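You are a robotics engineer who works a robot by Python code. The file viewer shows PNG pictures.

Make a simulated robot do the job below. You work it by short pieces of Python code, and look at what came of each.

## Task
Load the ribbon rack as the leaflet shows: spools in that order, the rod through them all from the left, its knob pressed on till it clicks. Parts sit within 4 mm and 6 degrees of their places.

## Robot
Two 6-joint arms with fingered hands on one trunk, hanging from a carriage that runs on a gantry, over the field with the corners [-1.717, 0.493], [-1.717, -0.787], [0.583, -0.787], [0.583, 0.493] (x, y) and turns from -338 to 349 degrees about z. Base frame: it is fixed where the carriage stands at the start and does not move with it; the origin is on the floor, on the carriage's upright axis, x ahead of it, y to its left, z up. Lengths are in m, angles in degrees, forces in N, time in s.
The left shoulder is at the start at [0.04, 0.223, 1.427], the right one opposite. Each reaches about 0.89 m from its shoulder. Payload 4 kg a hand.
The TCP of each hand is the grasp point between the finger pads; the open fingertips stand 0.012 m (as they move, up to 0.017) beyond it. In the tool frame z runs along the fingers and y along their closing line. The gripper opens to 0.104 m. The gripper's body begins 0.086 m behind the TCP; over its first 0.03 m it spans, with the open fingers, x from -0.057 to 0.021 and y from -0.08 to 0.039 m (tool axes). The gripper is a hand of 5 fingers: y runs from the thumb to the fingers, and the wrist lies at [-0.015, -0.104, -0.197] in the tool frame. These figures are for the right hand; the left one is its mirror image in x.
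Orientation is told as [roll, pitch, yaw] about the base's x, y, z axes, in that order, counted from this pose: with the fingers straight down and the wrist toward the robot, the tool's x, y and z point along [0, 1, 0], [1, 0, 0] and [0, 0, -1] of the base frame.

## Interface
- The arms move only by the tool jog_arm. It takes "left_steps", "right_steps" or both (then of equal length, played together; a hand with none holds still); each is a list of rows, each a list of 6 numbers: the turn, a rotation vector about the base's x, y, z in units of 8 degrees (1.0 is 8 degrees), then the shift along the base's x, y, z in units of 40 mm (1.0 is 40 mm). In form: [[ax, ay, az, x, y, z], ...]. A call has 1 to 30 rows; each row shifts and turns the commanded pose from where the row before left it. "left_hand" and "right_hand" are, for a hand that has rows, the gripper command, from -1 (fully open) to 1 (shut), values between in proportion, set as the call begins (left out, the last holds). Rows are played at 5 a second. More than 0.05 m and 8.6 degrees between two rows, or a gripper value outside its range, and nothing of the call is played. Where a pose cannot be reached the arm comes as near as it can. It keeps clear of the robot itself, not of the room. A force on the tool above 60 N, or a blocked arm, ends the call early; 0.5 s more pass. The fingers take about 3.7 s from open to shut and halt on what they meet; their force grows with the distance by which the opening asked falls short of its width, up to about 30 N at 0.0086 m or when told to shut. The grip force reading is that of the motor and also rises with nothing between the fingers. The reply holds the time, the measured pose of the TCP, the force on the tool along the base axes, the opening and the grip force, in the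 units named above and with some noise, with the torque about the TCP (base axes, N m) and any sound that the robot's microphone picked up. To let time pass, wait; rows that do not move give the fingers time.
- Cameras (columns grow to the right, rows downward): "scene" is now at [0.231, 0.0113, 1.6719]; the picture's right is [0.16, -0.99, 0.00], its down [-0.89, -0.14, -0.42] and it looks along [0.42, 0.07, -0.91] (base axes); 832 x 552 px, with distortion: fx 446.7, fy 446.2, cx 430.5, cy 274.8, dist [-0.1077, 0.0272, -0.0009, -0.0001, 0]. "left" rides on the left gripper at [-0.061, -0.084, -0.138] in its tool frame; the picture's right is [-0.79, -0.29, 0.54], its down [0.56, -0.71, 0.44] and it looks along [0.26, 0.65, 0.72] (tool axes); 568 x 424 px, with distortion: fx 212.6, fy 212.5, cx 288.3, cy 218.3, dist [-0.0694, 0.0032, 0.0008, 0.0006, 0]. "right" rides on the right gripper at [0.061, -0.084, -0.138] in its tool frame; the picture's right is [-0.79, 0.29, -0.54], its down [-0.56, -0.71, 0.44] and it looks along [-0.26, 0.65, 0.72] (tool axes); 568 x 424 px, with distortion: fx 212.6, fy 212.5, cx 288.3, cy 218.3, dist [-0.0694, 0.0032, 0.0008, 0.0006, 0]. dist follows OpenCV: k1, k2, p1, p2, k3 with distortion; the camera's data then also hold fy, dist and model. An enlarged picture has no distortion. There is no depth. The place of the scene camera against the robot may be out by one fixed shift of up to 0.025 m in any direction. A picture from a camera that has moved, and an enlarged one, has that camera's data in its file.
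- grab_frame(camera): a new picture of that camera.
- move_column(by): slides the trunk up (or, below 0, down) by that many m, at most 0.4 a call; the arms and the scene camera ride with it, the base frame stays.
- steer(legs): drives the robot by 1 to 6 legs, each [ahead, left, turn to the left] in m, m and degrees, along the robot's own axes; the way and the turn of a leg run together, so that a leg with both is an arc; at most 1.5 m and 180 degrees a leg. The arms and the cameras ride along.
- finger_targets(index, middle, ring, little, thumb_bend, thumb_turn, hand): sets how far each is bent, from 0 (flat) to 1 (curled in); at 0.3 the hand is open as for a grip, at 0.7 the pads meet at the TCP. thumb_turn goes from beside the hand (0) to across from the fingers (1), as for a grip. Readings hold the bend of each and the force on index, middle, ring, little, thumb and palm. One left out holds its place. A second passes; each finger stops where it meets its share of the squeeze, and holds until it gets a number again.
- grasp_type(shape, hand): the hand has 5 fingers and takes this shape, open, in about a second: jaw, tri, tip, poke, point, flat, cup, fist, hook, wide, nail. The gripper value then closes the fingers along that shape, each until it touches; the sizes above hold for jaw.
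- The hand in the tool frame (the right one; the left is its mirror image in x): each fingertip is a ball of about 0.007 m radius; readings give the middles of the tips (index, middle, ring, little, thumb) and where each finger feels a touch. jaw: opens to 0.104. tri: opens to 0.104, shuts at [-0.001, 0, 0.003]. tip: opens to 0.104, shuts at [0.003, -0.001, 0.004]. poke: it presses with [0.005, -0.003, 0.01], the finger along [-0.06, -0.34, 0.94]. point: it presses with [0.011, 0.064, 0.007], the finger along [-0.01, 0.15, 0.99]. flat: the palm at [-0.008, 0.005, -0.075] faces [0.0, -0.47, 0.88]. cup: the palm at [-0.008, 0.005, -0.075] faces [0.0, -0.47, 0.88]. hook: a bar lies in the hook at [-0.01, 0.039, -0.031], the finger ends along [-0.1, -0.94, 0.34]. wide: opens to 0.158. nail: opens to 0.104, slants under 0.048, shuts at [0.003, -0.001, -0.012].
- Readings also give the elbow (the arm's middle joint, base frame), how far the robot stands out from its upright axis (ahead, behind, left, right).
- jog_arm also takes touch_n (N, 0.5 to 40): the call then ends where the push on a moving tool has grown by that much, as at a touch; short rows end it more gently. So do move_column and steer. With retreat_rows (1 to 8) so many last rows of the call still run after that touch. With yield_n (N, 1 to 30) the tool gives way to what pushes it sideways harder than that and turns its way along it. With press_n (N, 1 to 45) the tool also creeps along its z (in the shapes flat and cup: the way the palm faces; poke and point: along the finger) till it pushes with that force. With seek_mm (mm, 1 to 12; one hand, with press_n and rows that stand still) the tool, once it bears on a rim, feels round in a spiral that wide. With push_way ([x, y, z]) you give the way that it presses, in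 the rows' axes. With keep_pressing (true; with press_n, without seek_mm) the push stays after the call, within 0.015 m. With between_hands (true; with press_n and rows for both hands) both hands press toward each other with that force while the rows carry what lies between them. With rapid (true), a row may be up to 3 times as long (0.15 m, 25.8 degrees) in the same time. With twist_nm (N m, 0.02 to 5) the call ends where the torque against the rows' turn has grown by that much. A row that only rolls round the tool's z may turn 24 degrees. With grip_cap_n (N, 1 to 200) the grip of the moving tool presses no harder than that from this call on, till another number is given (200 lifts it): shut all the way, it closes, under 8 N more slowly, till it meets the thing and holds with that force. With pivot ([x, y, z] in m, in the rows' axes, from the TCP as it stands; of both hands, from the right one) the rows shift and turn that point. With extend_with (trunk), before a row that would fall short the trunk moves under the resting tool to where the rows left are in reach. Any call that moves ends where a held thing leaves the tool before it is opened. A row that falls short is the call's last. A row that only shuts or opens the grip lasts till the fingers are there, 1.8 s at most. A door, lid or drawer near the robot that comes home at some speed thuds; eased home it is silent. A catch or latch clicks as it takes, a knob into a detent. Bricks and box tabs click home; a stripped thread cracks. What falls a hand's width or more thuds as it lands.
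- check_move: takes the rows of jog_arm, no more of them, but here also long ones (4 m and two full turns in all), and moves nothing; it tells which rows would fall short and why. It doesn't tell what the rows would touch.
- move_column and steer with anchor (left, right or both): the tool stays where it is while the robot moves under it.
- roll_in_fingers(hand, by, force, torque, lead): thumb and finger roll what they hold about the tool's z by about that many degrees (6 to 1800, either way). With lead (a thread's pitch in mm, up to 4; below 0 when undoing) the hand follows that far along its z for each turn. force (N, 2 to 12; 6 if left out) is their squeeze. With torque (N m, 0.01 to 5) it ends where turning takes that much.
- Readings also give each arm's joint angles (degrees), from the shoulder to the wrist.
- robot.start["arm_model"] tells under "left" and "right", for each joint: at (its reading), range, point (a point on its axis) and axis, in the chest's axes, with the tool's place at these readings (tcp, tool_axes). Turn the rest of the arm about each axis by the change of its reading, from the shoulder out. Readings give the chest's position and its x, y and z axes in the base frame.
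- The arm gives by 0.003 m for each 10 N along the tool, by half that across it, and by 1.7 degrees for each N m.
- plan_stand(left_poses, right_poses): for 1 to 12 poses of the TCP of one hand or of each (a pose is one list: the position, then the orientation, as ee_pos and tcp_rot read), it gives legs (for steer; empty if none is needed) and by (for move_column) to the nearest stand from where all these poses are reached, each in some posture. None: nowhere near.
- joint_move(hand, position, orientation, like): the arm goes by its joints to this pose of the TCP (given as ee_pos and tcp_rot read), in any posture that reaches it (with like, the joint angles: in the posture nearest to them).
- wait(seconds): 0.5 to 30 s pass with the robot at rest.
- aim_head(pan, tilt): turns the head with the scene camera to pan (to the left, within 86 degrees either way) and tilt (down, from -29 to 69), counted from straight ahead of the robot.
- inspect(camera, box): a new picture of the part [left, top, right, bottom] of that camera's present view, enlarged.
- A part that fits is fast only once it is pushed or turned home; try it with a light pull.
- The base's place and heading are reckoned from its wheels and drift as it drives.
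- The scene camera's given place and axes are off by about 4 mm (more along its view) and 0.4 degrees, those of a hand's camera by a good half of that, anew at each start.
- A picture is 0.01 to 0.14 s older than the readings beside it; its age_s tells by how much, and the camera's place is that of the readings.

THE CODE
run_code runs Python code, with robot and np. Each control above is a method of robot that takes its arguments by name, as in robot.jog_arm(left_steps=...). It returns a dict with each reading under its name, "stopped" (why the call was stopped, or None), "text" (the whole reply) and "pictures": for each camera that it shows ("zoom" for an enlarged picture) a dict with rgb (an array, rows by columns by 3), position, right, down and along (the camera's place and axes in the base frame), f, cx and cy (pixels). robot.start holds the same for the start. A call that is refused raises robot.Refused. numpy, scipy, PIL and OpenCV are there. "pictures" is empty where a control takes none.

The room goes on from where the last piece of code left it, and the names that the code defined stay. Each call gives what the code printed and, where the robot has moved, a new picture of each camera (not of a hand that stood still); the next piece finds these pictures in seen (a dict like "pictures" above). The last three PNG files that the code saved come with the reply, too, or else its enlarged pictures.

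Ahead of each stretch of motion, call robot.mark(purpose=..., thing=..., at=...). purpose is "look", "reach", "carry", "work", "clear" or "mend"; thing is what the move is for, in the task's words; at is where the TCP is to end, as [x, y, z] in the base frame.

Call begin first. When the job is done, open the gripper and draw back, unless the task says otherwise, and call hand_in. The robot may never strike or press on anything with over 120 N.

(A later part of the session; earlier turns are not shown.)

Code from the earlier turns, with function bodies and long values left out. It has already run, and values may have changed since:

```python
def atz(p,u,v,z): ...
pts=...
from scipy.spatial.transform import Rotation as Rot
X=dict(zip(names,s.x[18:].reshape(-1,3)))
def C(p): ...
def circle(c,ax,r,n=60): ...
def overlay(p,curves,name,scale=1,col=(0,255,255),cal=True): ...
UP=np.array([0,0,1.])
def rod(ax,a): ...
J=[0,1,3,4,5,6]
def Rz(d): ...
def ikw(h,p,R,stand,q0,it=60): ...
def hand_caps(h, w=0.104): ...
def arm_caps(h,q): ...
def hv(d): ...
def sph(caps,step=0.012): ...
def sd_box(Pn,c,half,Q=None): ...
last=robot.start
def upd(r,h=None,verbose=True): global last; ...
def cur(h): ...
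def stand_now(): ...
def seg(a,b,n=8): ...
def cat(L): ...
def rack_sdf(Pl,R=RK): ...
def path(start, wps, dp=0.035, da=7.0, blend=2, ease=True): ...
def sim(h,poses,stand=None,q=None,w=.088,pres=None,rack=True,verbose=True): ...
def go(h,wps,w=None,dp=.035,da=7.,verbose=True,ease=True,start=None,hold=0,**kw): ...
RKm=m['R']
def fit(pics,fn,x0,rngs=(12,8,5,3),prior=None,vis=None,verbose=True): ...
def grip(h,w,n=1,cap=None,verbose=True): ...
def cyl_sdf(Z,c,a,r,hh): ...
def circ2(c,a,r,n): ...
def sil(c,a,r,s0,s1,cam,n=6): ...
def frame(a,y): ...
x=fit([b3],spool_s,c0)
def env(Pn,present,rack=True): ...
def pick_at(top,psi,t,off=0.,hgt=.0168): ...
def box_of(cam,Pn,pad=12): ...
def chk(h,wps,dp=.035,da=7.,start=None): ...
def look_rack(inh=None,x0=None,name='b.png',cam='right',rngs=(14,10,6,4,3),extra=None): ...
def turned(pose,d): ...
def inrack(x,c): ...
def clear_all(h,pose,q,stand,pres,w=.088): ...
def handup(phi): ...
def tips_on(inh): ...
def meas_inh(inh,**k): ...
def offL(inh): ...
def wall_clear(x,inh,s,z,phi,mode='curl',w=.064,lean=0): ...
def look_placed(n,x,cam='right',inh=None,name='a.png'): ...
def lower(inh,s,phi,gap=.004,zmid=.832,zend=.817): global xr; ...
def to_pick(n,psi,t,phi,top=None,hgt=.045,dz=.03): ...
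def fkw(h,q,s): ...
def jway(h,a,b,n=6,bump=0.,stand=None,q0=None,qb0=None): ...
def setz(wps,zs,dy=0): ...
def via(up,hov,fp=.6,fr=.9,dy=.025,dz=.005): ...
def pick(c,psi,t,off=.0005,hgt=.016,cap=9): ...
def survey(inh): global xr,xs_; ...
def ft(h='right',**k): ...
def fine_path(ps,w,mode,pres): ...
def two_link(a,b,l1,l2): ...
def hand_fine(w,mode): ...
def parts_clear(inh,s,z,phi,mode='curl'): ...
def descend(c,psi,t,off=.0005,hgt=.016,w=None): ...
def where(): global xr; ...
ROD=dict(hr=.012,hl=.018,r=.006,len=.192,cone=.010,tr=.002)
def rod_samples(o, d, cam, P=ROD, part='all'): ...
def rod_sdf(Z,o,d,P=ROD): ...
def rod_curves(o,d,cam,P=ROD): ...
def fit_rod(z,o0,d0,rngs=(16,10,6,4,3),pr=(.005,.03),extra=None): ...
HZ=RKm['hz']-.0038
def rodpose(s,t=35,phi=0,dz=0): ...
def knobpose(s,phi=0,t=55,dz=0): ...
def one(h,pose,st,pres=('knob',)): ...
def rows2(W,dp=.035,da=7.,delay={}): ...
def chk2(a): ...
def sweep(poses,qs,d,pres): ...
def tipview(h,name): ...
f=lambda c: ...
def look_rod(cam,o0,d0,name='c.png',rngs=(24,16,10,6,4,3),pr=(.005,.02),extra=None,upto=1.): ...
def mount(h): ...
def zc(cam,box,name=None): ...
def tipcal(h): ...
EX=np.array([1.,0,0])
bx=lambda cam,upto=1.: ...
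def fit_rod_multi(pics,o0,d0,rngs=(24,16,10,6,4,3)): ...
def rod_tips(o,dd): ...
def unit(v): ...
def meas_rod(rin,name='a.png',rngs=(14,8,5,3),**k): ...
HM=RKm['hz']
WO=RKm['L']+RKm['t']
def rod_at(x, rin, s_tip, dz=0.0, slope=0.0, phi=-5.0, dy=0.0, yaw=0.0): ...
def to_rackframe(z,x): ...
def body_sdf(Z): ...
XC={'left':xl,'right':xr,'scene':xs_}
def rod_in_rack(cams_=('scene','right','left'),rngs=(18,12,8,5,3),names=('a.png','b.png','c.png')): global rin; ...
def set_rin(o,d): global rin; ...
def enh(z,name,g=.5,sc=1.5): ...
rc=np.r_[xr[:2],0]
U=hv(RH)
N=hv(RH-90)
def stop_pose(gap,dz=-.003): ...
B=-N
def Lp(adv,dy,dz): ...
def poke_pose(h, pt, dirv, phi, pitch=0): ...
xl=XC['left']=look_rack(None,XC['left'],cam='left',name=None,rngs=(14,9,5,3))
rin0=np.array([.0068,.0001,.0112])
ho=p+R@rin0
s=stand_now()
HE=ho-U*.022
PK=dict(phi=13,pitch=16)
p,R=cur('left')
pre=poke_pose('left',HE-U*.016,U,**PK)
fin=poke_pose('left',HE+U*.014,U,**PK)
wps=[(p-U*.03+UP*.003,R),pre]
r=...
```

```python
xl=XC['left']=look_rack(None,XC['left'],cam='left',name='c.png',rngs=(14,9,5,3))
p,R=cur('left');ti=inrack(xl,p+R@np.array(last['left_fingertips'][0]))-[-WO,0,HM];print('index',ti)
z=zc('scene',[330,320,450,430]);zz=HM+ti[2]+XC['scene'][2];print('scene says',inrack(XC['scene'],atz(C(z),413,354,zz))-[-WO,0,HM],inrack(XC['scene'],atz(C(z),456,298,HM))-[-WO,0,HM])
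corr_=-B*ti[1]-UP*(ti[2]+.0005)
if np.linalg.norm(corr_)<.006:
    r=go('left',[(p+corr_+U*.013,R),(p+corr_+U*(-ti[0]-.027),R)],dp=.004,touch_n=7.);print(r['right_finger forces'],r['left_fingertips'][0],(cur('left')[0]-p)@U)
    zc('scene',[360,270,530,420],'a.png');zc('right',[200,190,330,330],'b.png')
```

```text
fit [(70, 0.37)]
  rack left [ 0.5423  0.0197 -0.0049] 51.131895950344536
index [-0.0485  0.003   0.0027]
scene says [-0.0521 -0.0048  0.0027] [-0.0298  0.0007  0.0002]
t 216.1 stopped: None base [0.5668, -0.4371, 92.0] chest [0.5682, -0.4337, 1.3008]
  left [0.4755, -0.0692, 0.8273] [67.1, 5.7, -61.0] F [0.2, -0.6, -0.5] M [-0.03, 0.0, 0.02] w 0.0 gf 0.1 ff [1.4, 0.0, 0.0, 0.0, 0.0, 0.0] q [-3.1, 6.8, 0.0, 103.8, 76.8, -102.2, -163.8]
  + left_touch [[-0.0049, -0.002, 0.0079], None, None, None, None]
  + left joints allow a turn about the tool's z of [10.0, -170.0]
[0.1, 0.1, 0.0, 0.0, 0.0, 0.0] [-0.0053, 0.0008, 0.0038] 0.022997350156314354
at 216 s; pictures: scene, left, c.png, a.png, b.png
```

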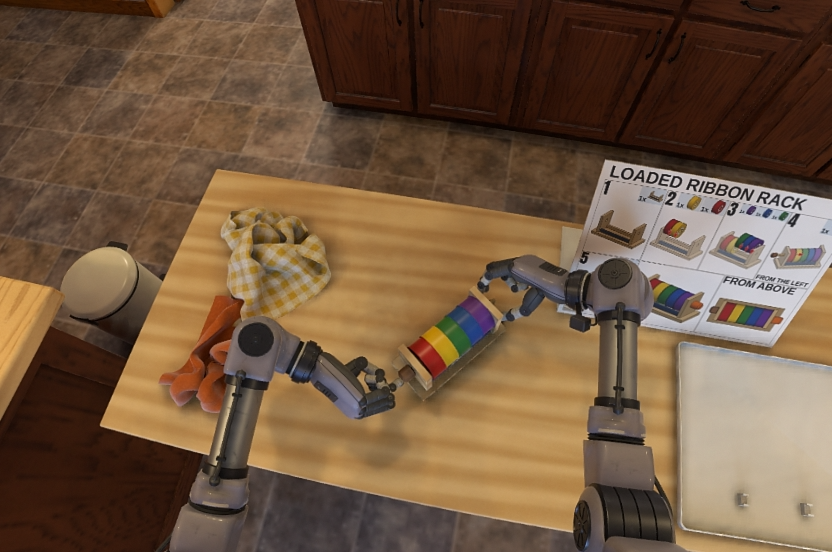

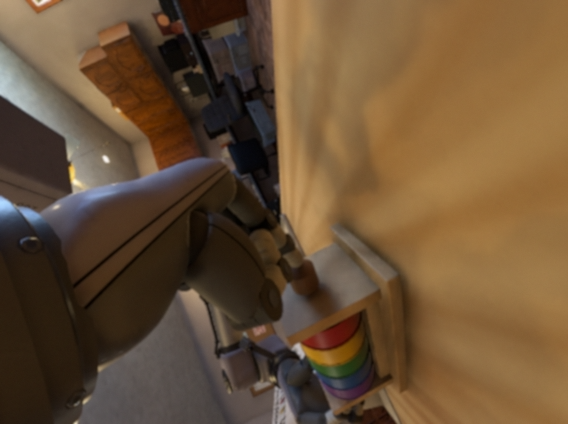

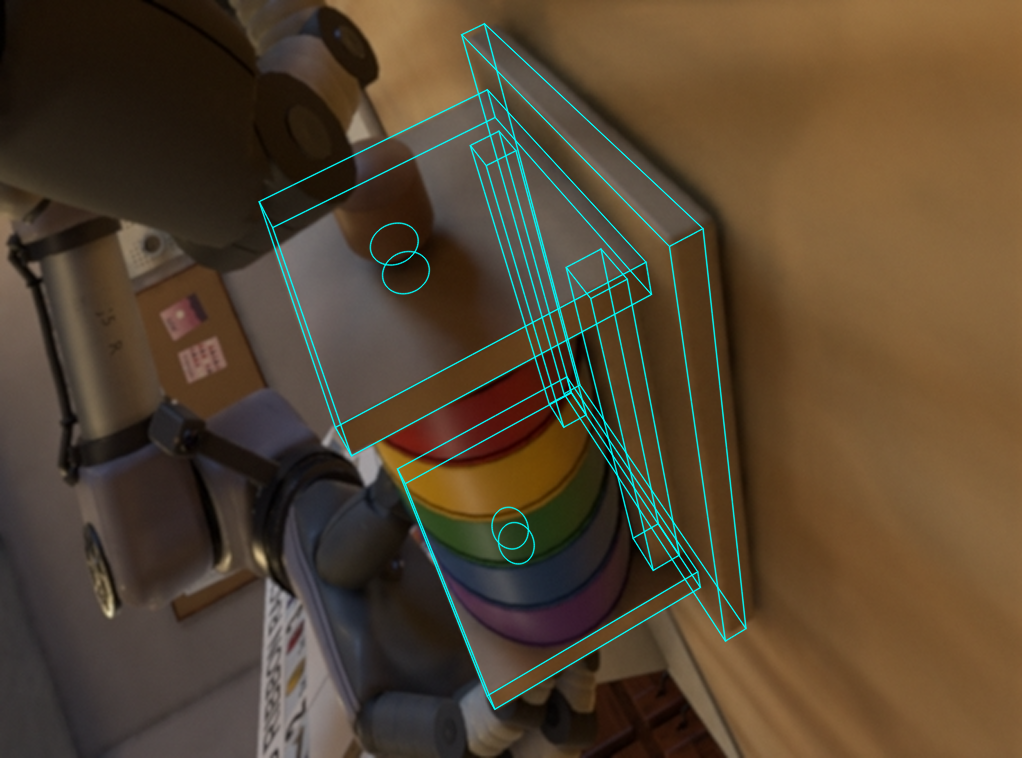

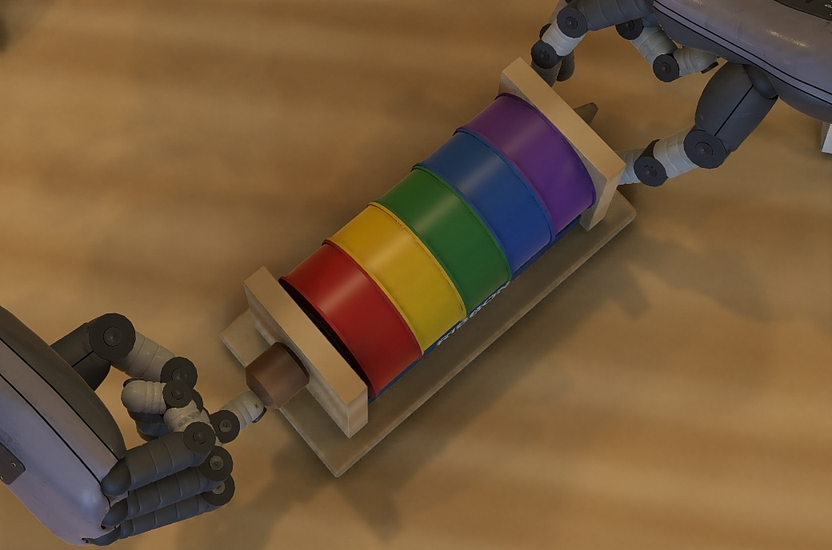

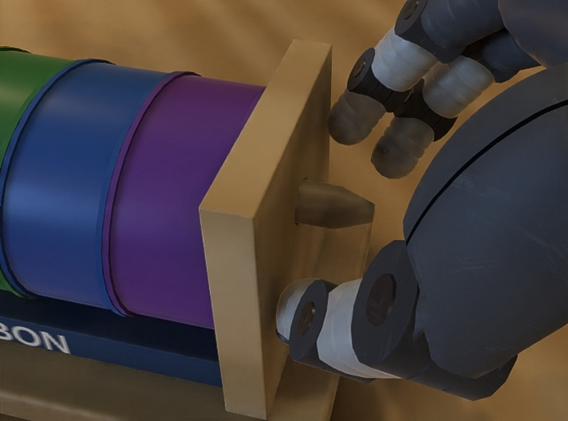

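```python
print(X['knob'])
r=robot.grab_frame(camera='scene');from PIL import Image
Image.fromarray(r['pictures']['scene']['rgb']).save('a.png')
Image.fromarray(robot.grab_frame(camera='left')['pictures']['left']['rgb']).save('b.png')
Image.fromarray(robot.grab_frame(camera='right')['pictures']['right']['rgb']).save('c.png')
print(last['text'])
```

```text
[ 1.2709 -0.1321  0.7983]
time: 216.1
left_ee_pos: [0.4755, -0.0692, 0.8273]
left_tcp_rot: [67.1, 5.7, -61.0]
left_force: [0.2, -0.6, -0.5]
left_moment: [-0.03, 0.0, 0.02]
left_grip_width: 0.0
left_gripper_force: 0.1
left_shape: poke
left_bend: [0.71, 0.93, 0.95, 0.96, 1.0, 1.0]
left_finger forces: [1.4, 0.0, 0.0, 0.0, 0.0, 0.0]
left_fingertips: [[-0.0053, 0.0008, 0.0038], [0.0098, -0.0045, -0.0474], [0.0252, -0.0073, -0.0551], [0.0422, -0.0104, -0.0622], [-0.006, -0.0028, -0.0413]]
left_touch: [[-0.0049, -0.002, 0.0079], -, -, -, -]
left_joint angles: [-3.1, 6.8, 0.0, 103.8, 76.8, -102.2, -163.8]
left_elbow: [0.3041, -0.3884, 0.955]
right_ee_pos: [0.607, 0.0985, 0.8225]
right_tcp_rot: [35.9, -13.9, 135.7]
right_force: [0.1, 0.6, 0.9]
right_moment: [-0.01, 0.01, 0.02]
right_grip_width: 0.0408
right_gripper_force: 0.0
right_shape: tri
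right_bend: [0.54, 0.54, 0.95, 0.96, 0.54, 1.0]
right_finger forces: [0.1, 0.1, 0.0, 0.0, 0.0, 0.0]
right_fingertips: [[0.0081, 0.0274, 0.0042], [-0.0101, 0.0275, 0.0036], [-0.0264, -0.0072, -0.0566], [-0.0422, -0.0096, -0.0614], [0.0003, -0.0288, 0.0034]]
right_joint angles: [23.3, -1.1, 0.0, 72.4, 58.5, -80.4, -37.5]
right_elbow: [0.7769, -0.2205, 0.997]
left joints allow a turn about the tool's z of: [10.0, -170.0]
trunk travel left (down, up): [-0.474, 0.326]
robot x, y, heading: [0.5668, -0.4371, 92.0]
stands out: [0.611, 0.094, 0.331, 0.297]
chest position: [0.5682, -0.4337, 1.3008]
chest axes: [[-0.0345, 0.9994, -0.0001], [-0.9994, -0.0345, 0.0001], [0.0001, 0.0001, 1.0]]
head pan, tilt: [9.1, 65.0]
at 216 s; pictures: a.png, b.png, c.png
```

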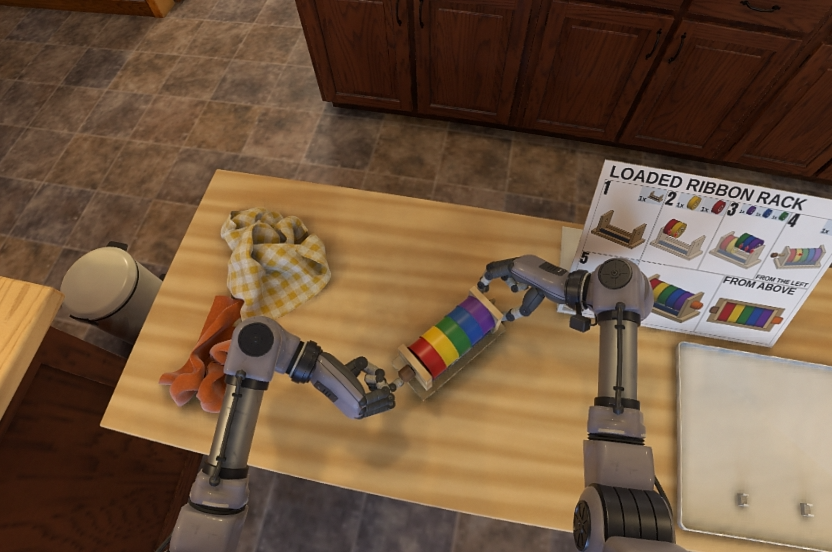

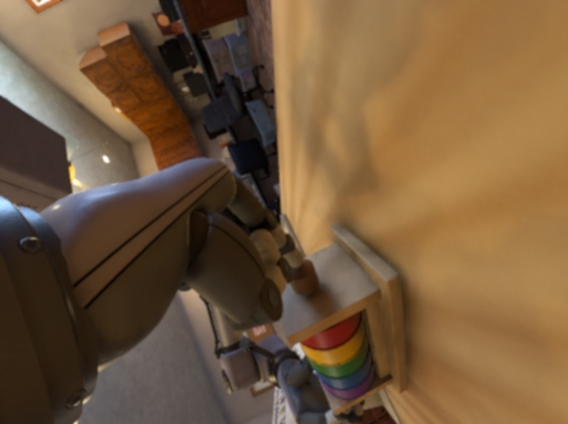

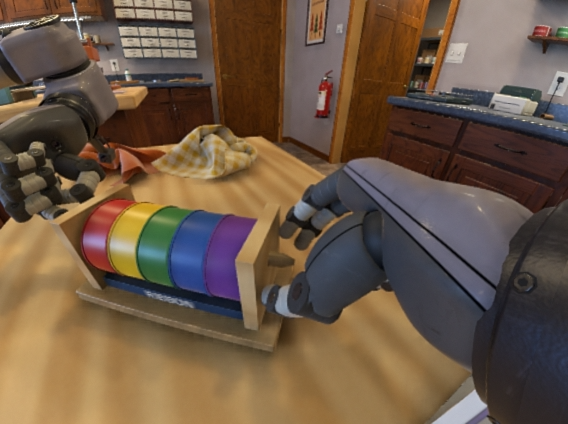

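```python
for cam in ('scene','left','right'): XC[cam]=look_rack(None,XC[cam],cam=cam,name=None,rngs=(9,5,3))
p,R=cur('left');tip=p+R@np.array(last['left_fingertips'][0]);tch=p+R@np.array([-.0049,-.002,.0079])
print('tip',inrack(XC['left'],tip)-[0,0,HM],'touch',inrack(XC['left'],tch)-[0,0,HM])
for cam,n in (('scene','a.png'),('left','b.png')):
    x=XC[cam];Q=rod(UP,x[3]);pts=np.array([[-WO-.045,0,HM],[-WO+.02,0,HM],[-WO-.02,.025,HM],[-WO-.02,-.025,HM],[-WO-.02,0,HM+.02],[-WO-.02,0,HM-.02]])@Q.T+x[:3]
    z=zc(cam,box_of(cam,pts,8),n)
    cv=[circle(x[:3]+Q@np.array([-WO-s,0,HM]),Q[:,0],r_) for s,r_ in ((0,.012),(.024,.012))]+[seg(x[:3]+Q@np.array([-WO-.05,0,HM]),x[:3]+Q@np.array([-WO,0,HM]))]
    overlay(z,cv,n,1.3)
x=XC['right'];Q=rod(UP,x[3]);pts=np.array([[WO+.035,0,HM],[WO-.02,0,HM],[WO,0,HM+.03],[WO,0,HM-.03]])@Q.T+x[:3]
z=zc('right',box_of('right',pts,8),'c.png')
```

```text
fit [(110, 0.2)]
  rack scene [0.5429 0.022  0.    ] 51.50326605380763
  fit [(65, 0.33)]
  rack left [ 0.5439  0.0217 -0.0053] 51.16193867838765
  fit [(114, 0.24)]
  rack right [ 0.5466  0.0223 -0.0036] 51.32499294050975
tip [-0.1124 -0.0044 -0.0013] touch [-0.1077 -0.0032 -0.0023]
Traceback (most recent call last):
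  File "code102", line 8, in <module>
    overlay(z,cv,n,1.3)
    ~~~~~~~^^^^^^^^^^^^
  File "code7", line 16, in overlay
    else: cv2.polylines(im,[np.round(uv*16).astype(np.int32)],False,col,1,cv2.LINE_AA,4)
          ~~~~~~~~~~~~~^^^^^^^^^^^^^^^^^^^^^^^^^^^^^^^^^^^^^^^^^^^^^^^^^^^^^^^^^^^^^^^^^
cv2.error: OpenCV(4.12.0) /io/opencv/modules/imgproc/src/drawing.cpp:2458: error: (-215:Assertion failed) p.checkVector(2, CV_32S) >= 0 in function 'polylines'
at 216 s; pictures: a.png
```

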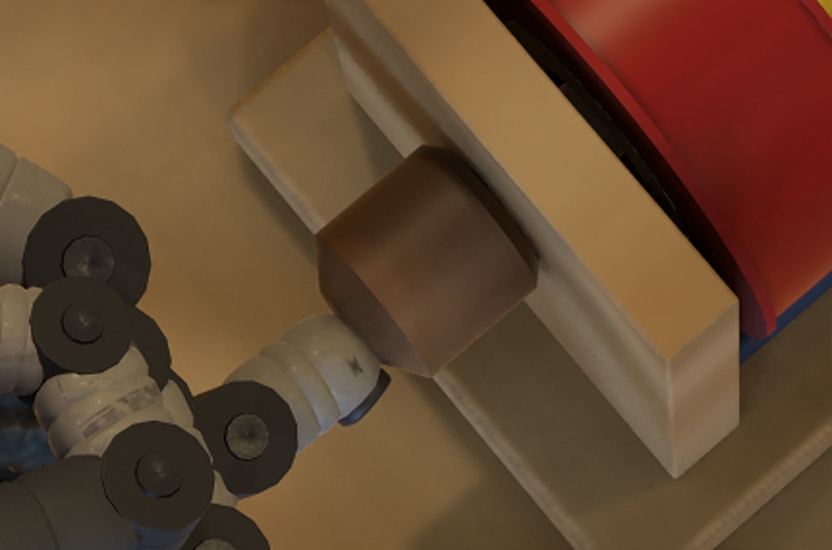

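```python
p,R=cur('left')
robot.mark(purpose='work',thing='rod',at=[float(v) for v in p+B*.0043+UP*.0008+U*.003])
r=go('left',[(p+B*.0043+UP*.0008-U*.0008,R)],dp=.003,ease=False)
p,R=cur('left')
r=go('left',[(p+U*.007,R)],dp=.001,ease=False,touch_n=4.5)
print(r['text'][:300]);print(r.get('left_touch'),r['right_finger forces'],r['right_force'])
XC['left']=look_rack(None,XC['left'],cam='left',name=None,rngs=(9,5,3));XC['scene']=look_rack(None,XC['scene'],cam='scene',name=None,rngs=(9,5,3))
p,R=cur('left');tip=p+R@np.array(last['left_fingertips'][0]);print('tip',inrack(XC['left'],tip)-[0,0,HM])
def zhead(cam='scene',n='a.png'):
    x=XC[cam];Q=rod(UP,x[3]);pts=np.array([[-WO-.045,0,HM],[-WO+.02,0,HM],[-WO-.02,.025,HM],[-WO-.02,-.025,HM],[-WO-.02,0,HM+.02],[-WO-.02,0,HM-.02]])@Q.T+x[:3]
    return zc(cam,box_of(cam,pts,8),n)
def ztip(cam='right',n='c.png',e=.035):
    x=XC[cam];Q=rod(UP,x[3]);pts=np.array([[WO+e,0,HM],[WO-.02,0,HM],[WO,0,HM+.03],[WO,0,HM-.03],[WO+e,.02,HM],[WO+e,-.02,HM]])@Q.T+x[:3]
    return zc(cam,box_of(cam,pts,8),n)
zhead();ztip('scene','b.png');z=ztip()
```

```text
t 217.0 stopped: None base [0.5668, -0.4371, 92.0] chest [0.5684, -0.4337, 1.3008]
  left [0.4716, -0.0668, 0.8286] [67.1, 5.7, -61.0] F [0.1, -0.7, 0.6] M [-0.01, -0.01, -0.01] w 0.0 gf 0.2 ff [0.6, 0.0, 0.0, 0.0, 0.0, 0.0] q [-2.8, 7.4, 0.0, 103.6, 77.4, -102.1, -163.6]
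  + left_touch [[-0.0013, -0.0004, 0.0086], None, None, None, None]
  + left joints allow a turn about the tool's z of [10.0, -170.0]
t 218.4 stopped: stopped in row 4 (left hand): the force on the tool changed by as much as was asked; the commanded pose now lies on the row's line, as far along as the tool got base [0.5668, -0.4371, 92.0] chest [0.5683, -0.4337, 1.3008]
  left [0.4718, -0.0665, 0.8284] [67.1, 5.7, -61.0] F [-0.4, -1.0, -1.3] M [0.01, -0.01, 0.0] w 0.0 gf 0.0 ff [1.3, 0.0, 0.1, 0.0, 0.0, 0.0] q [-2.8, 7.3, 0.0, 103.5, 77.3, -102.1, -163.7]
  + left_touch [[-0.0017, 0.0025, 0.0097], None, None, None, None]
  + right_touch [[0.0129, 0.0279, 0.0123], None, None, None, None]
  + left joints allow a turn about the tool's z of [10.0, -170.0]
  + stopped in row 4 (left hand) the force on the tool changed by as much as was asked; the commanded pose now lies on the row's line, as far along as the tool got
time: 218.4
left_ee_pos: [0.4718, -0.0665, 0.8284]
left_tcp_rot: [67.1, 5.7, -61.0]
left_force: [-0.4, -1.0, -1.3]
left_moment: [0.01, -0.01, 0.0]
left_grip_width: 0.0
left_gripper_force: 0.0
left_shape: poke
left_bend: [0.71, 0.93, 0.95, 0.96, 1.0, 1.0]
left_finger forces: [1.3, 0.0, 0.1, 0.0, 0.0,
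[[-0.0017, 0.0025, 0.0097], None, None, None, None] [0.7, 0.0, 0.0, 0.0, 0.0, 0.0] [1.2, 1.3, 0.6]
  fit [(64, 0.34)]
  rack left [ 0.543   0.0225 -0.0047] 51.31340876920786
  fit [(110, 0.25)]
  rack scene [ 0.543   0.0222 -0.0004] 51.61083967840455
tip [-0.1135  0.0003 -0.0005]
at 218 s; pictures: scene, left, a.png, b.png, c.png
```

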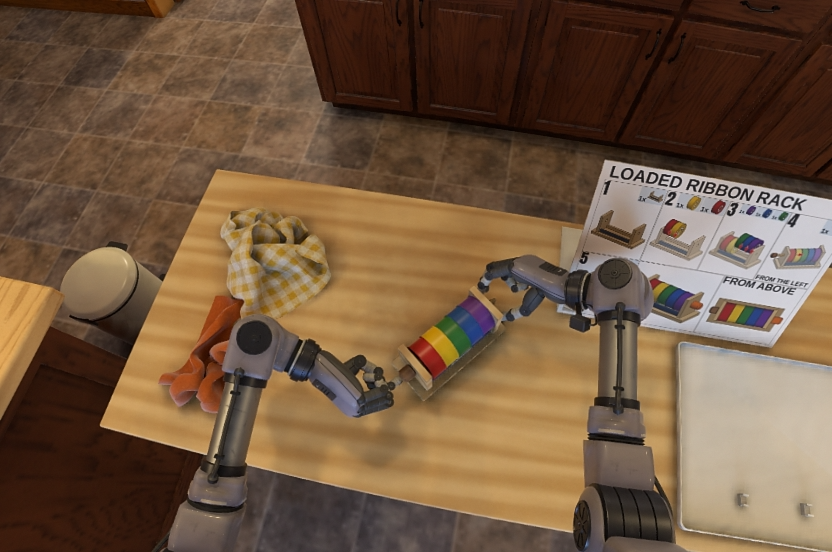

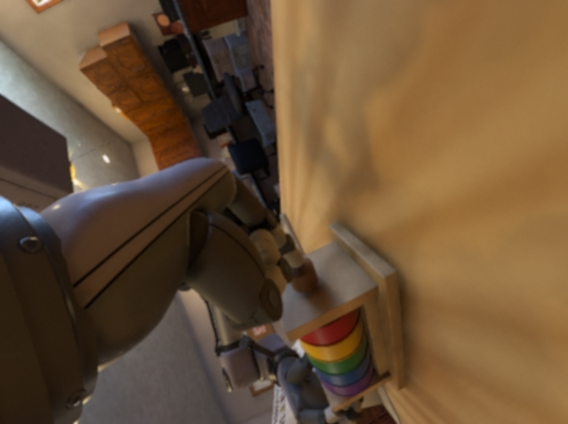

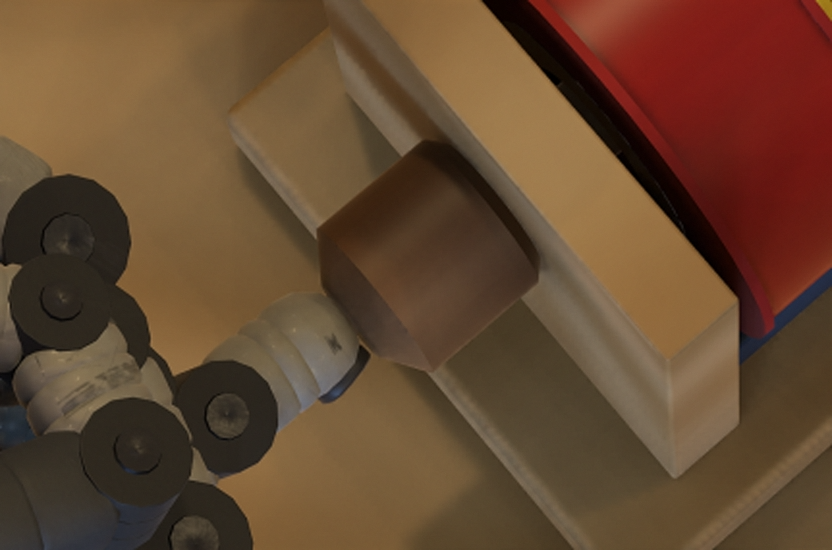

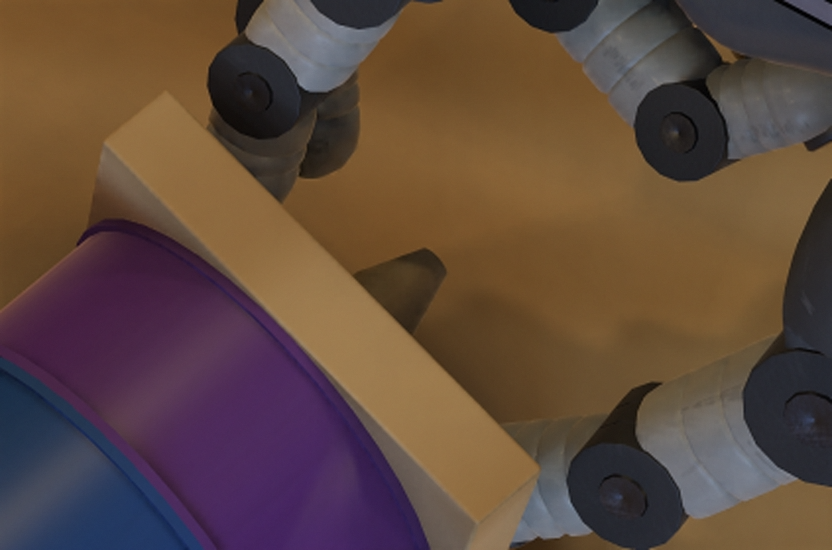

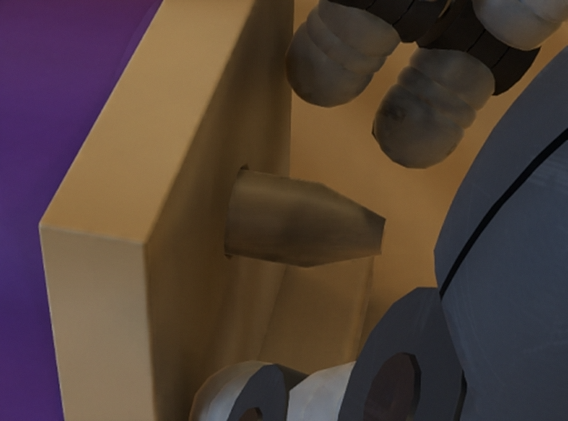

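```python
print(ROD)
z=zhead('left','a.png')
zs=zhead('scene','b.png');x=XC['scene'];Q=rod(UP,x[3])
cv=[circle(x[:3]+Q@np.array([-WO-s,0,HM-.0005]),Q[:,0],r_) for s,r_ in ((0,.012),(.022,.006))]
overlay(zs,cv,'b.png',1.3)
zt=ztip();x=XC['right'];Q=rod(UP,x[3])
cv=[circle(x[:3]+Q@np.array([WO+s,0,HM-.0005]),Q[:,0],r_) for s,r_ in ((0,.006),(.01,.006),(.02,.002))]
overlay(zt,cv,'c.png',1.7)
```

```text
{'hr': 0.012, 'hl': 0.018, 'r': 0.006, 'len': 0.193, 'cone': 0.01, 'tr': 0.002}
at 218 s; pictures: a.png, b.png, c.png
```

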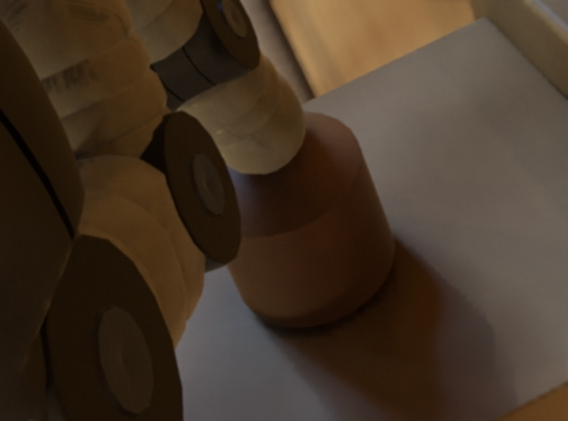

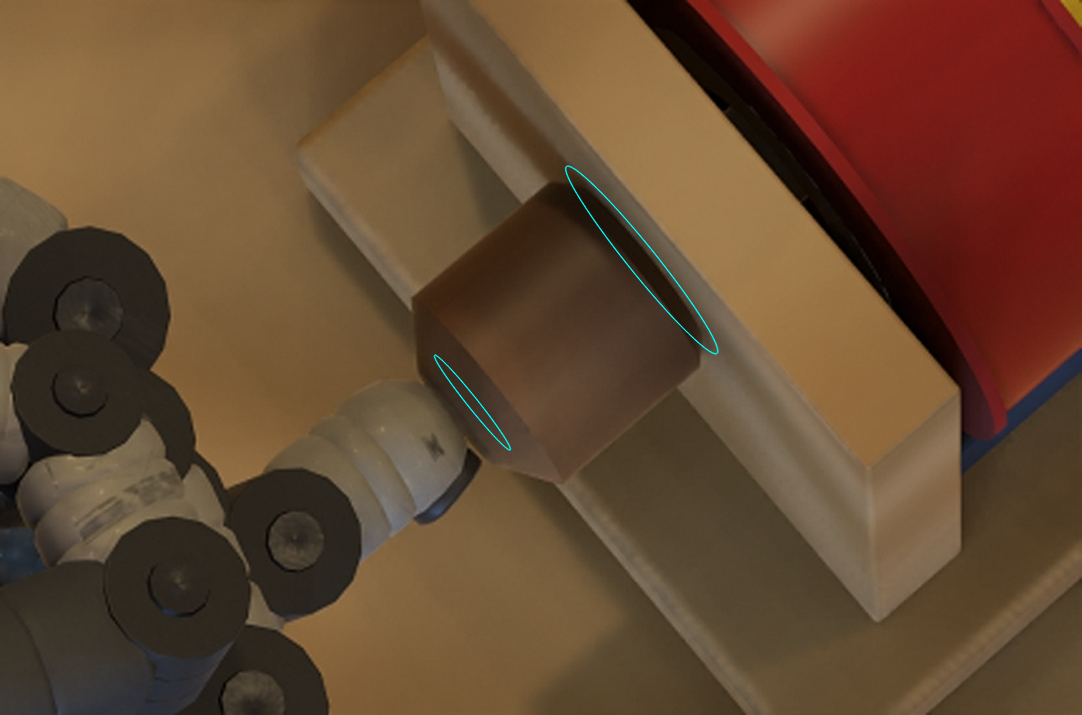

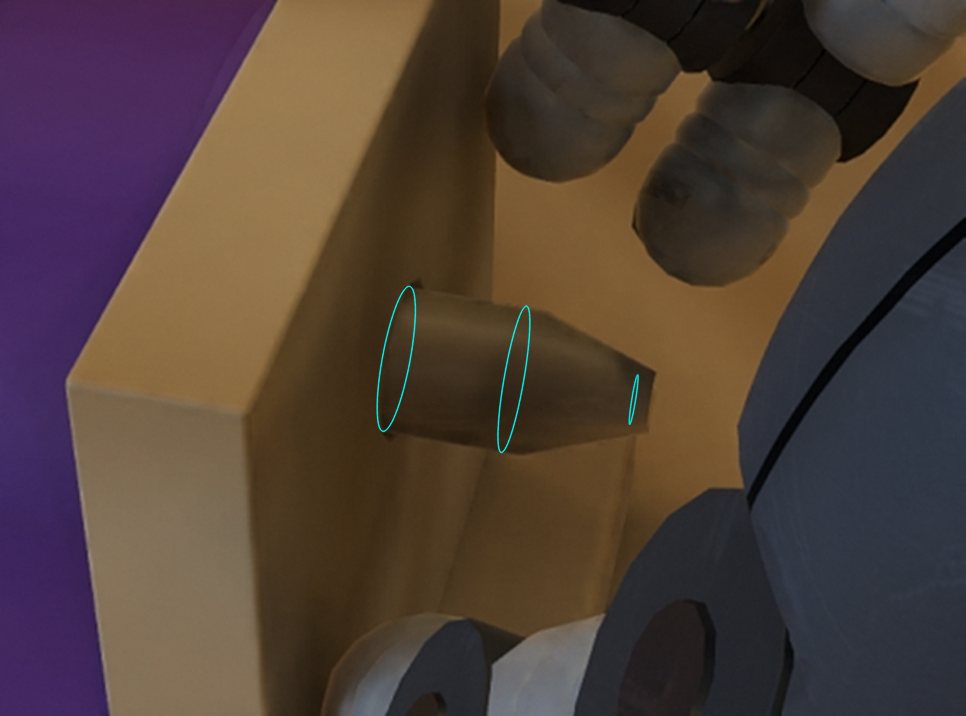

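```python
ktop=np.array([1.270,-.134,.793])
p,R=cur('right');print('tool axes in U,N,UP',np.array([U,N,UP])@R)
for psi in (60,70,80,90):
    pk=pick_at(ktop,psi,55,0,.016);hov=(pk[0]-pk[1][:,2]*.035+UP*.02,pk[1])
    w1=(p+U*.012+N*.022+UP*.025,R);up=(p+U*.005+N*.07+UP*.08,R)
    W=[w1,up,via(up,hov,.6,.9,-.02,.02),hov]
    print(psi,chk('right',W+[pk]));sim('right',path(cur('right'),W+[pk]),rack=False,w=.055,pres=[])
```

```text
tool axes in U,N,UP [[-0.8202  0.0982 -0.5635]
 [ 0.0591 -0.9653 -0.2543]
 [ 0.569   0.2419 -0.786 ]]
60 True
right: n=28 maxdq=9 err=0.0000 margin=20 sing=59 clear=(0.001, 'tray', 27) qend=[-15.  37.  72. -33. -59.  42.]
70 True
right: n=28 maxdq=8 err=0.0000 margin=18 sing=50 clear=(0.001, 'tray', 27) qend=[-22.  40.  75. -36. -50.  45.]
80 True
right: n=27 maxdq=9 err=0.0000 margin=16 sing=41 clear=(0.001, 'tray', 26) qend=[-28.  43.  76. -41. -41.  51.]
90 True
right: n=26 maxdq=9 err=0.0001 margin=15 sing=31 clear=(0.001, 'tray', 25) qend=[-34.  48.  74. -53. -31.  63.]
at 218 s; pictures: scene
```

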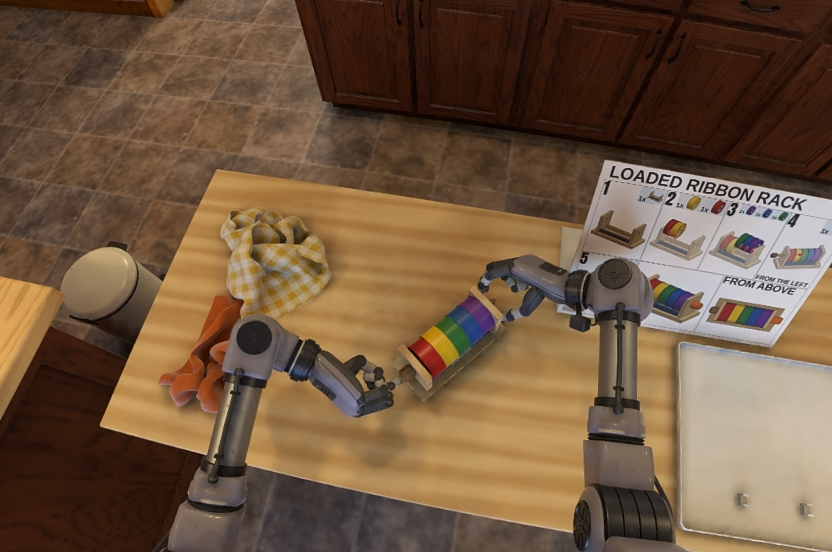

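```python
def clr(h,poses,w=.05,q=None,pres=[],skip=('tray',)):
    st=stand_now();q=np.array(last[h+'_joint angles'])[J] if q is None else q;best={}
    for i,(p,R) in enumerate(poses):
        q,e=ikw(h,p,R,st,q);A,r=sph(arm_caps(h,q));A=A@Rz(st[2]).T+[st[0],st[1],st[3]];B_,r2=sph(hand_caps(h,w));Pn=np.vstack([A,B_@R.T+p]);rr=np.r_[r,r2]
        D=env(Pn,pres,False);x=XC[h];Pl=(Pn-x[:3])@rod(UP,x[3]);D['rack']=rack_sdf(Pl,RKm);D['rodtip']=cyl_sdf(Pl,np.array([WO+.01,0,HM]),EX,.006,.0112);D['spools']=cyl_sdf(Pl,np.array([0,0,HM-.002]),EX,.035,.072)
        D['rests']=np.minimum(*[sd_box(Pn,np.array([a,-.155,.775]),np.array([.008,.012,.011])) for a in (1.06,1.18)])
        for k in D:
            v=float((D[k]-rr).min())
            if k not in skip and (k not in best or v<best[k][0]): best[k]=(v,i)
    print(' '.join(f'{k}:{v*1000:.0f}@{i}' for k,(v,i) in best.items() if v<.08),'of',len(poses));return q
psi=70;pk=pick_at(ktop,psi,55,0,.016);hov=(pk[0]-pk[1][:,2]*.03+UP*.02,pk[1])
p,R=cur('right');w1=(p+U*.012+N*.008+UP*.03,R);up=(p+U*.014+N*.05+UP*.085,R)
W=[w1,up,via(up,hov,.6,.9,-.03,.02),hov];ps=path(cur('right'),W);print(chk('right',W));q=clr('right',ps,pres=['knob']);clr('right',path(hov,[pk],.005),q=q,pres=['knob'])
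for a in ps[:6]: print(np.array([U,N,UP])@(a[0]-p))
```

```text
True
table:42@25 leaf:37@0 stand:57@0 rim:59@25 knob:28@25 rack:6@0 rodtip:19@0 spools:18@0 rests:37@23 of 26
table:4@9 rim:28@9 knob:11@9 rests:15@9 of 10
[0.0062 0.0042 0.0156]
[0.0103 0.0219 0.044 ]
[0.015  0.0424 0.0616]
[0.0196 0.0648 0.0742]
[0.0248 0.0886 0.0801]
[0.0313 0.1132 0.0795]
at 218 s; pictures: scene
```

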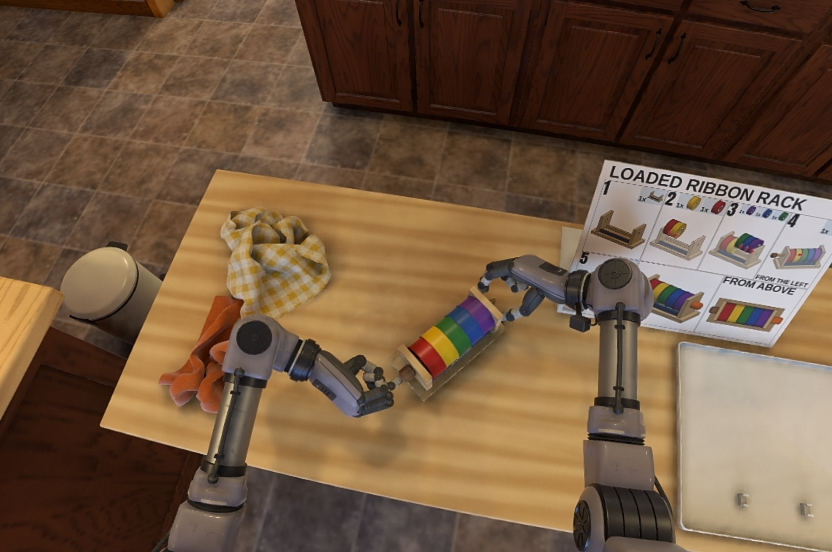

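```python
robot.mark(purpose='reach',thing='knob',at=[float(v) for v in pk[0]])
r=go('right',W,w=.05)
def knob_curves(b,a,r=.013,h=.026,ch=.004): return [circle(b,a,r),circle(b+a*(h-ch),a,r),circle(b+a*h,a,r-ch)]
kb=ktop-UP*.027
z=zc('right',box_of('right',np.vstack(knob_curves(kb,UP)),30),'a.png');overlay(z,knob_curves(kb,UP),'b.png',1.5)
```

```text
t 224.1 stopped: None base [0.5667, -0.4371, 92.0] chest [0.5682, -0.4337, 1.3008]
  right [1.2435, -0.1263, 0.8196] [-54.8, 0.0, 70.0] F [0.0, -0.4, 0.5] M [-0.02, -0.04, 0.01] w 0.0492 gf 0.1 ff [0.0, 0.0, 0.1, 0.0, 0.0, 0.1] q [-25.7, 42.2, 0.0, 86.7, -30.3, -58.3, 40.6]
  + right joints allow a turn about the tool's z of [140.0, -200.0]
at 224 s; pictures: scene, right, a.png, b.png
```

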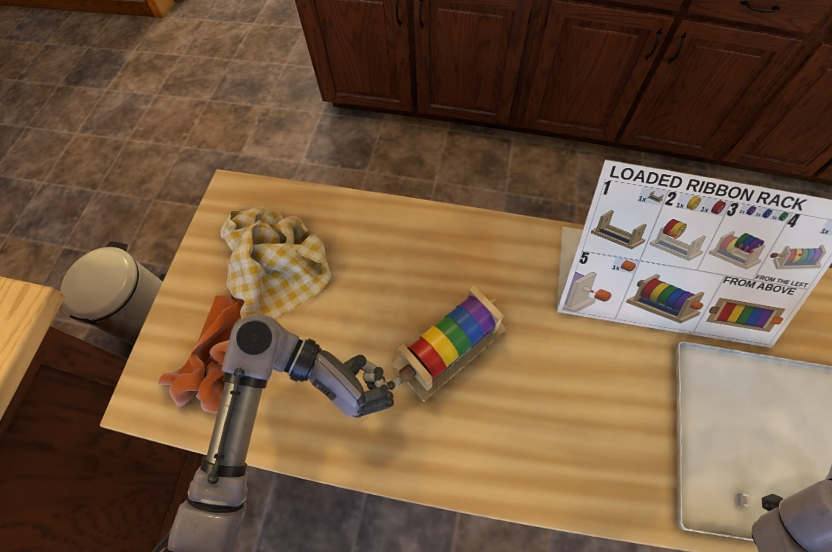

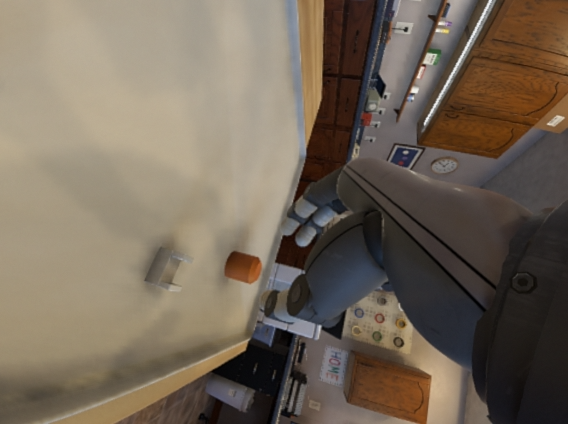

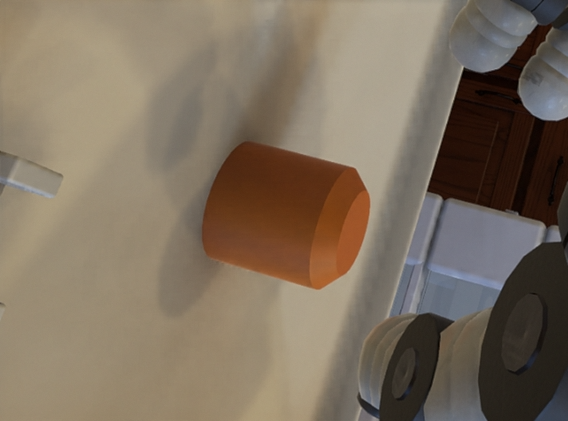

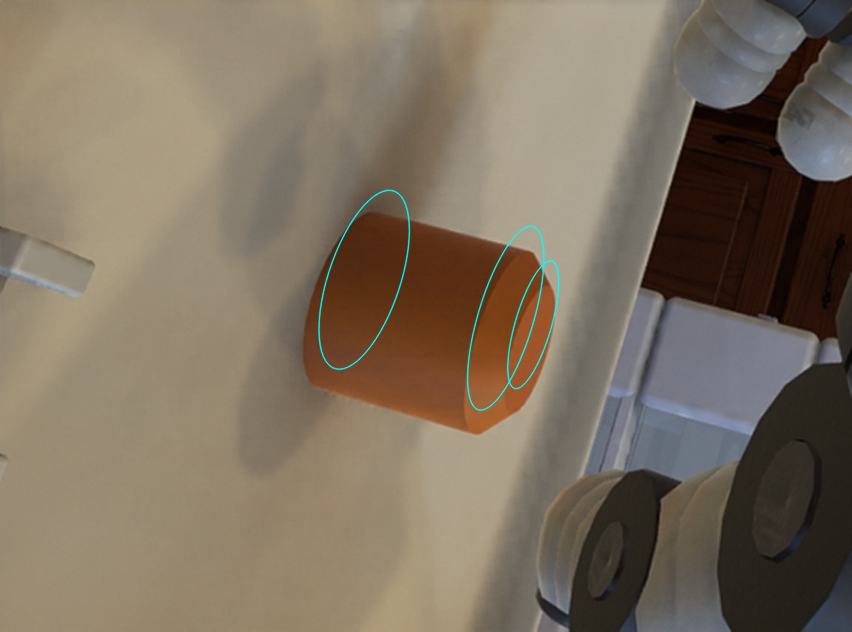

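```python
KN=np.array([.013,.026,.004,.004]) # r,h,chamfer axial, chamfer radial
def knob_sdf(Z,b,a,K):
    d=Z-b;s=d@a;rr=np.linalg.norm(d-s[:,None]*a,axis=1);r,h,ca,cr=K
    return np.max([rr-r,-s,s-h,((rr-r)*ca+(s-(h-ca))*cr)/np.hypot(ca,cr)],0)
def knob_samp(b,a,K,cam):
    r,h,ca,cr=K;return cat([circ2(b,a,r,60),circ2(b+a*(h-ca),a,r,60),circ2(b+a*h,a,r-cr,50)]+sil(b,a,r,.001,h-ca-.001,cam,16))
def kcurves(b,a,K): r,h,ca,cr=K;return [circle(b,a,r),circle(b+a*(h-ca),a,r),circle(b+a*h,a,r-cr)]
def kvis(A,cm,b,a,K):
    d=cm-A;d/=np.linalg.norm(d,axis=1)[:,None];ok=np.ones(len(A),bool)
    for s in (.0005,.001,.002,.004,.008): ok&=knob_sdf(A+d*s,b,a,K)>-2e-5
    return ok
def fit_knob(Zs,b0,K0,pr,rngs=(22,14,8,5,3)):
    cm=C(Zs[-1])['position']
    x=fit(Zs,lambda x:knob_samp(x[:3],UP,x[3:],cm),np.r_[b0,K0],rngs,np.array(pr),lambda x,A,c:kvis(A,c,x[:3],UP,x[3:]));return x[:3],x[3:]
zk1=z;print(C(z)['position'])
b0=kb+np.array([-.001,-.003,-.001])
for zz in (.763,.765,.767):
    b,K=fit_knob([z],np.r_[b0[:2],zz],KN,[.02,.02,1e-5,.003,.005,.002,.002]);print(b,K*1000)
b,K=fit_knob([z],b0,KN,[.02,.02,.02,1e-6,.005,.002,.002]);print(b,K*1000)
overlay(z,kcurves(b,UP,K),'b.png',1.5);
```

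```text
[ 1.0751 -0.1546  0.8494]
  fit [(145, 0.01)]
[ 1.2742 -0.137   0.763 ] [13.0881 28.3845  4.0857  3.999 ]
  fit [(145, 0.03)]
[ 1.2696 -0.1374  0.765 ] [12.7861 27.7183  3.9809  3.9141]
  fit [(145, 0.03)]
[ 1.265  -0.1378  0.767 ] [12.4852 27.0724  3.9001  3.8188]
  fit [(145, 0.02)]
[ 1.2729 -0.1371  0.7636] [13.     28.1797  4.0485  3.9801]
at 224 s; pictures: b.png
```

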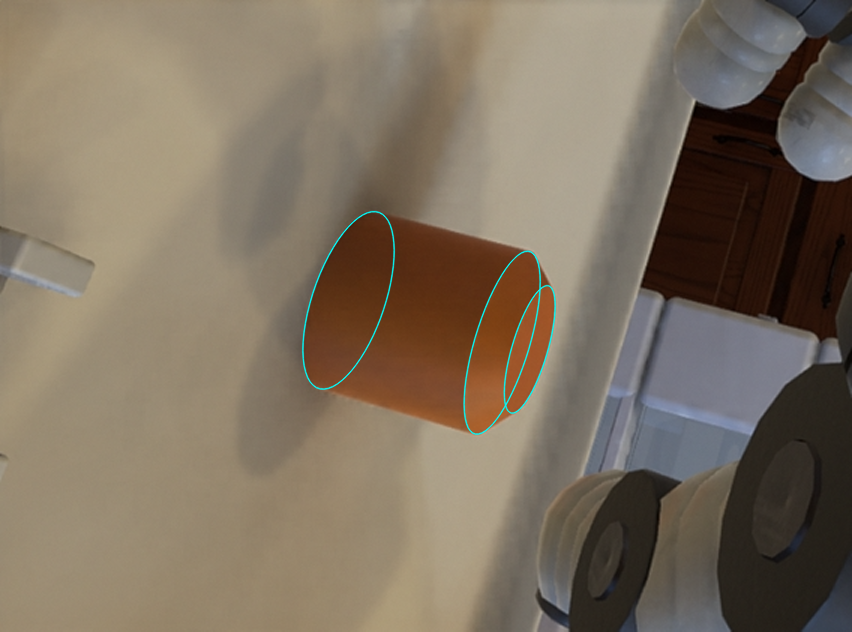

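```python
KN=np.array([.01292,.028,.004,.004]);FX=[1e-6]*4
kb,_=fit_knob([zk1],b,KN,[.02]*3+FX);print(kb)
pk=pick_at(kb+UP*.028,psi,55,0,.0155)
r=go('right',[(pk[0]-pk[1][:,2]*.008+UP*.003,pk[1]),pk],w=.042,dp=.01)
zk2=zc('right',box_of('right',np.vstack(kcurves(kb,UP,KN)),25),'a.png')
b2,_=fit_knob([zk2],kb,KN,[.02]*3+FX,(14,8,5,3));overlay(zk2,kcurves(b2,UP,KN),'b.png',1.5)
b3,K3=fit_knob([zk1,zk2],b2,KN,[.02]*3+[.003]*4,(8,5,3));print(b2,b3,K3)
p,R=cur('right');Fm=np.array([hv(psi+90),hv(psi),UP])
for t in np.array(last['right_fingertips'])[[0,1,4]]: print(Fm@(p+R@t-b2)*1000)
```

```text
fit [(146, 0.01)]
[ 1.2716 -0.1372  0.7641]
t 225.9 stopped: None base [0.5668, -0.4371, 92.0] chest [0.5683, -0.4337, 1.3008]
  right [1.2696, -0.1331, 0.7833] [-54.8, 0.0, 70.0] F [0.3, -0.3, 0.5] M [-0.02, 0.02, -0.02] w 0.0418 gf 0.1 ff [0.0, 0.0, 0.0, 0.0, 0.0, 0.1] q [-22.4, 39.9, 0.0, 74.9, -35.5, -49.4, 45.0]
  + right joints allow a turn about the tool's z of [100.0, -140.0]
  fit [(105, 0.03)]
  fit [(129, 0.49), (86, 0.36)]
[ 1.2714 -0.1355  0.7651] [ 1.266  -0.1371  0.7668] [0.0132 0.0269 0.0038 0.0041]
[ 4.0525 29.0948  9.6242]
[-6.4626 29.2948 24.3569]
[  0.6041 -27.6052  16.2475]
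at 226 s; pictures: scene, right, a.png, b.png
```

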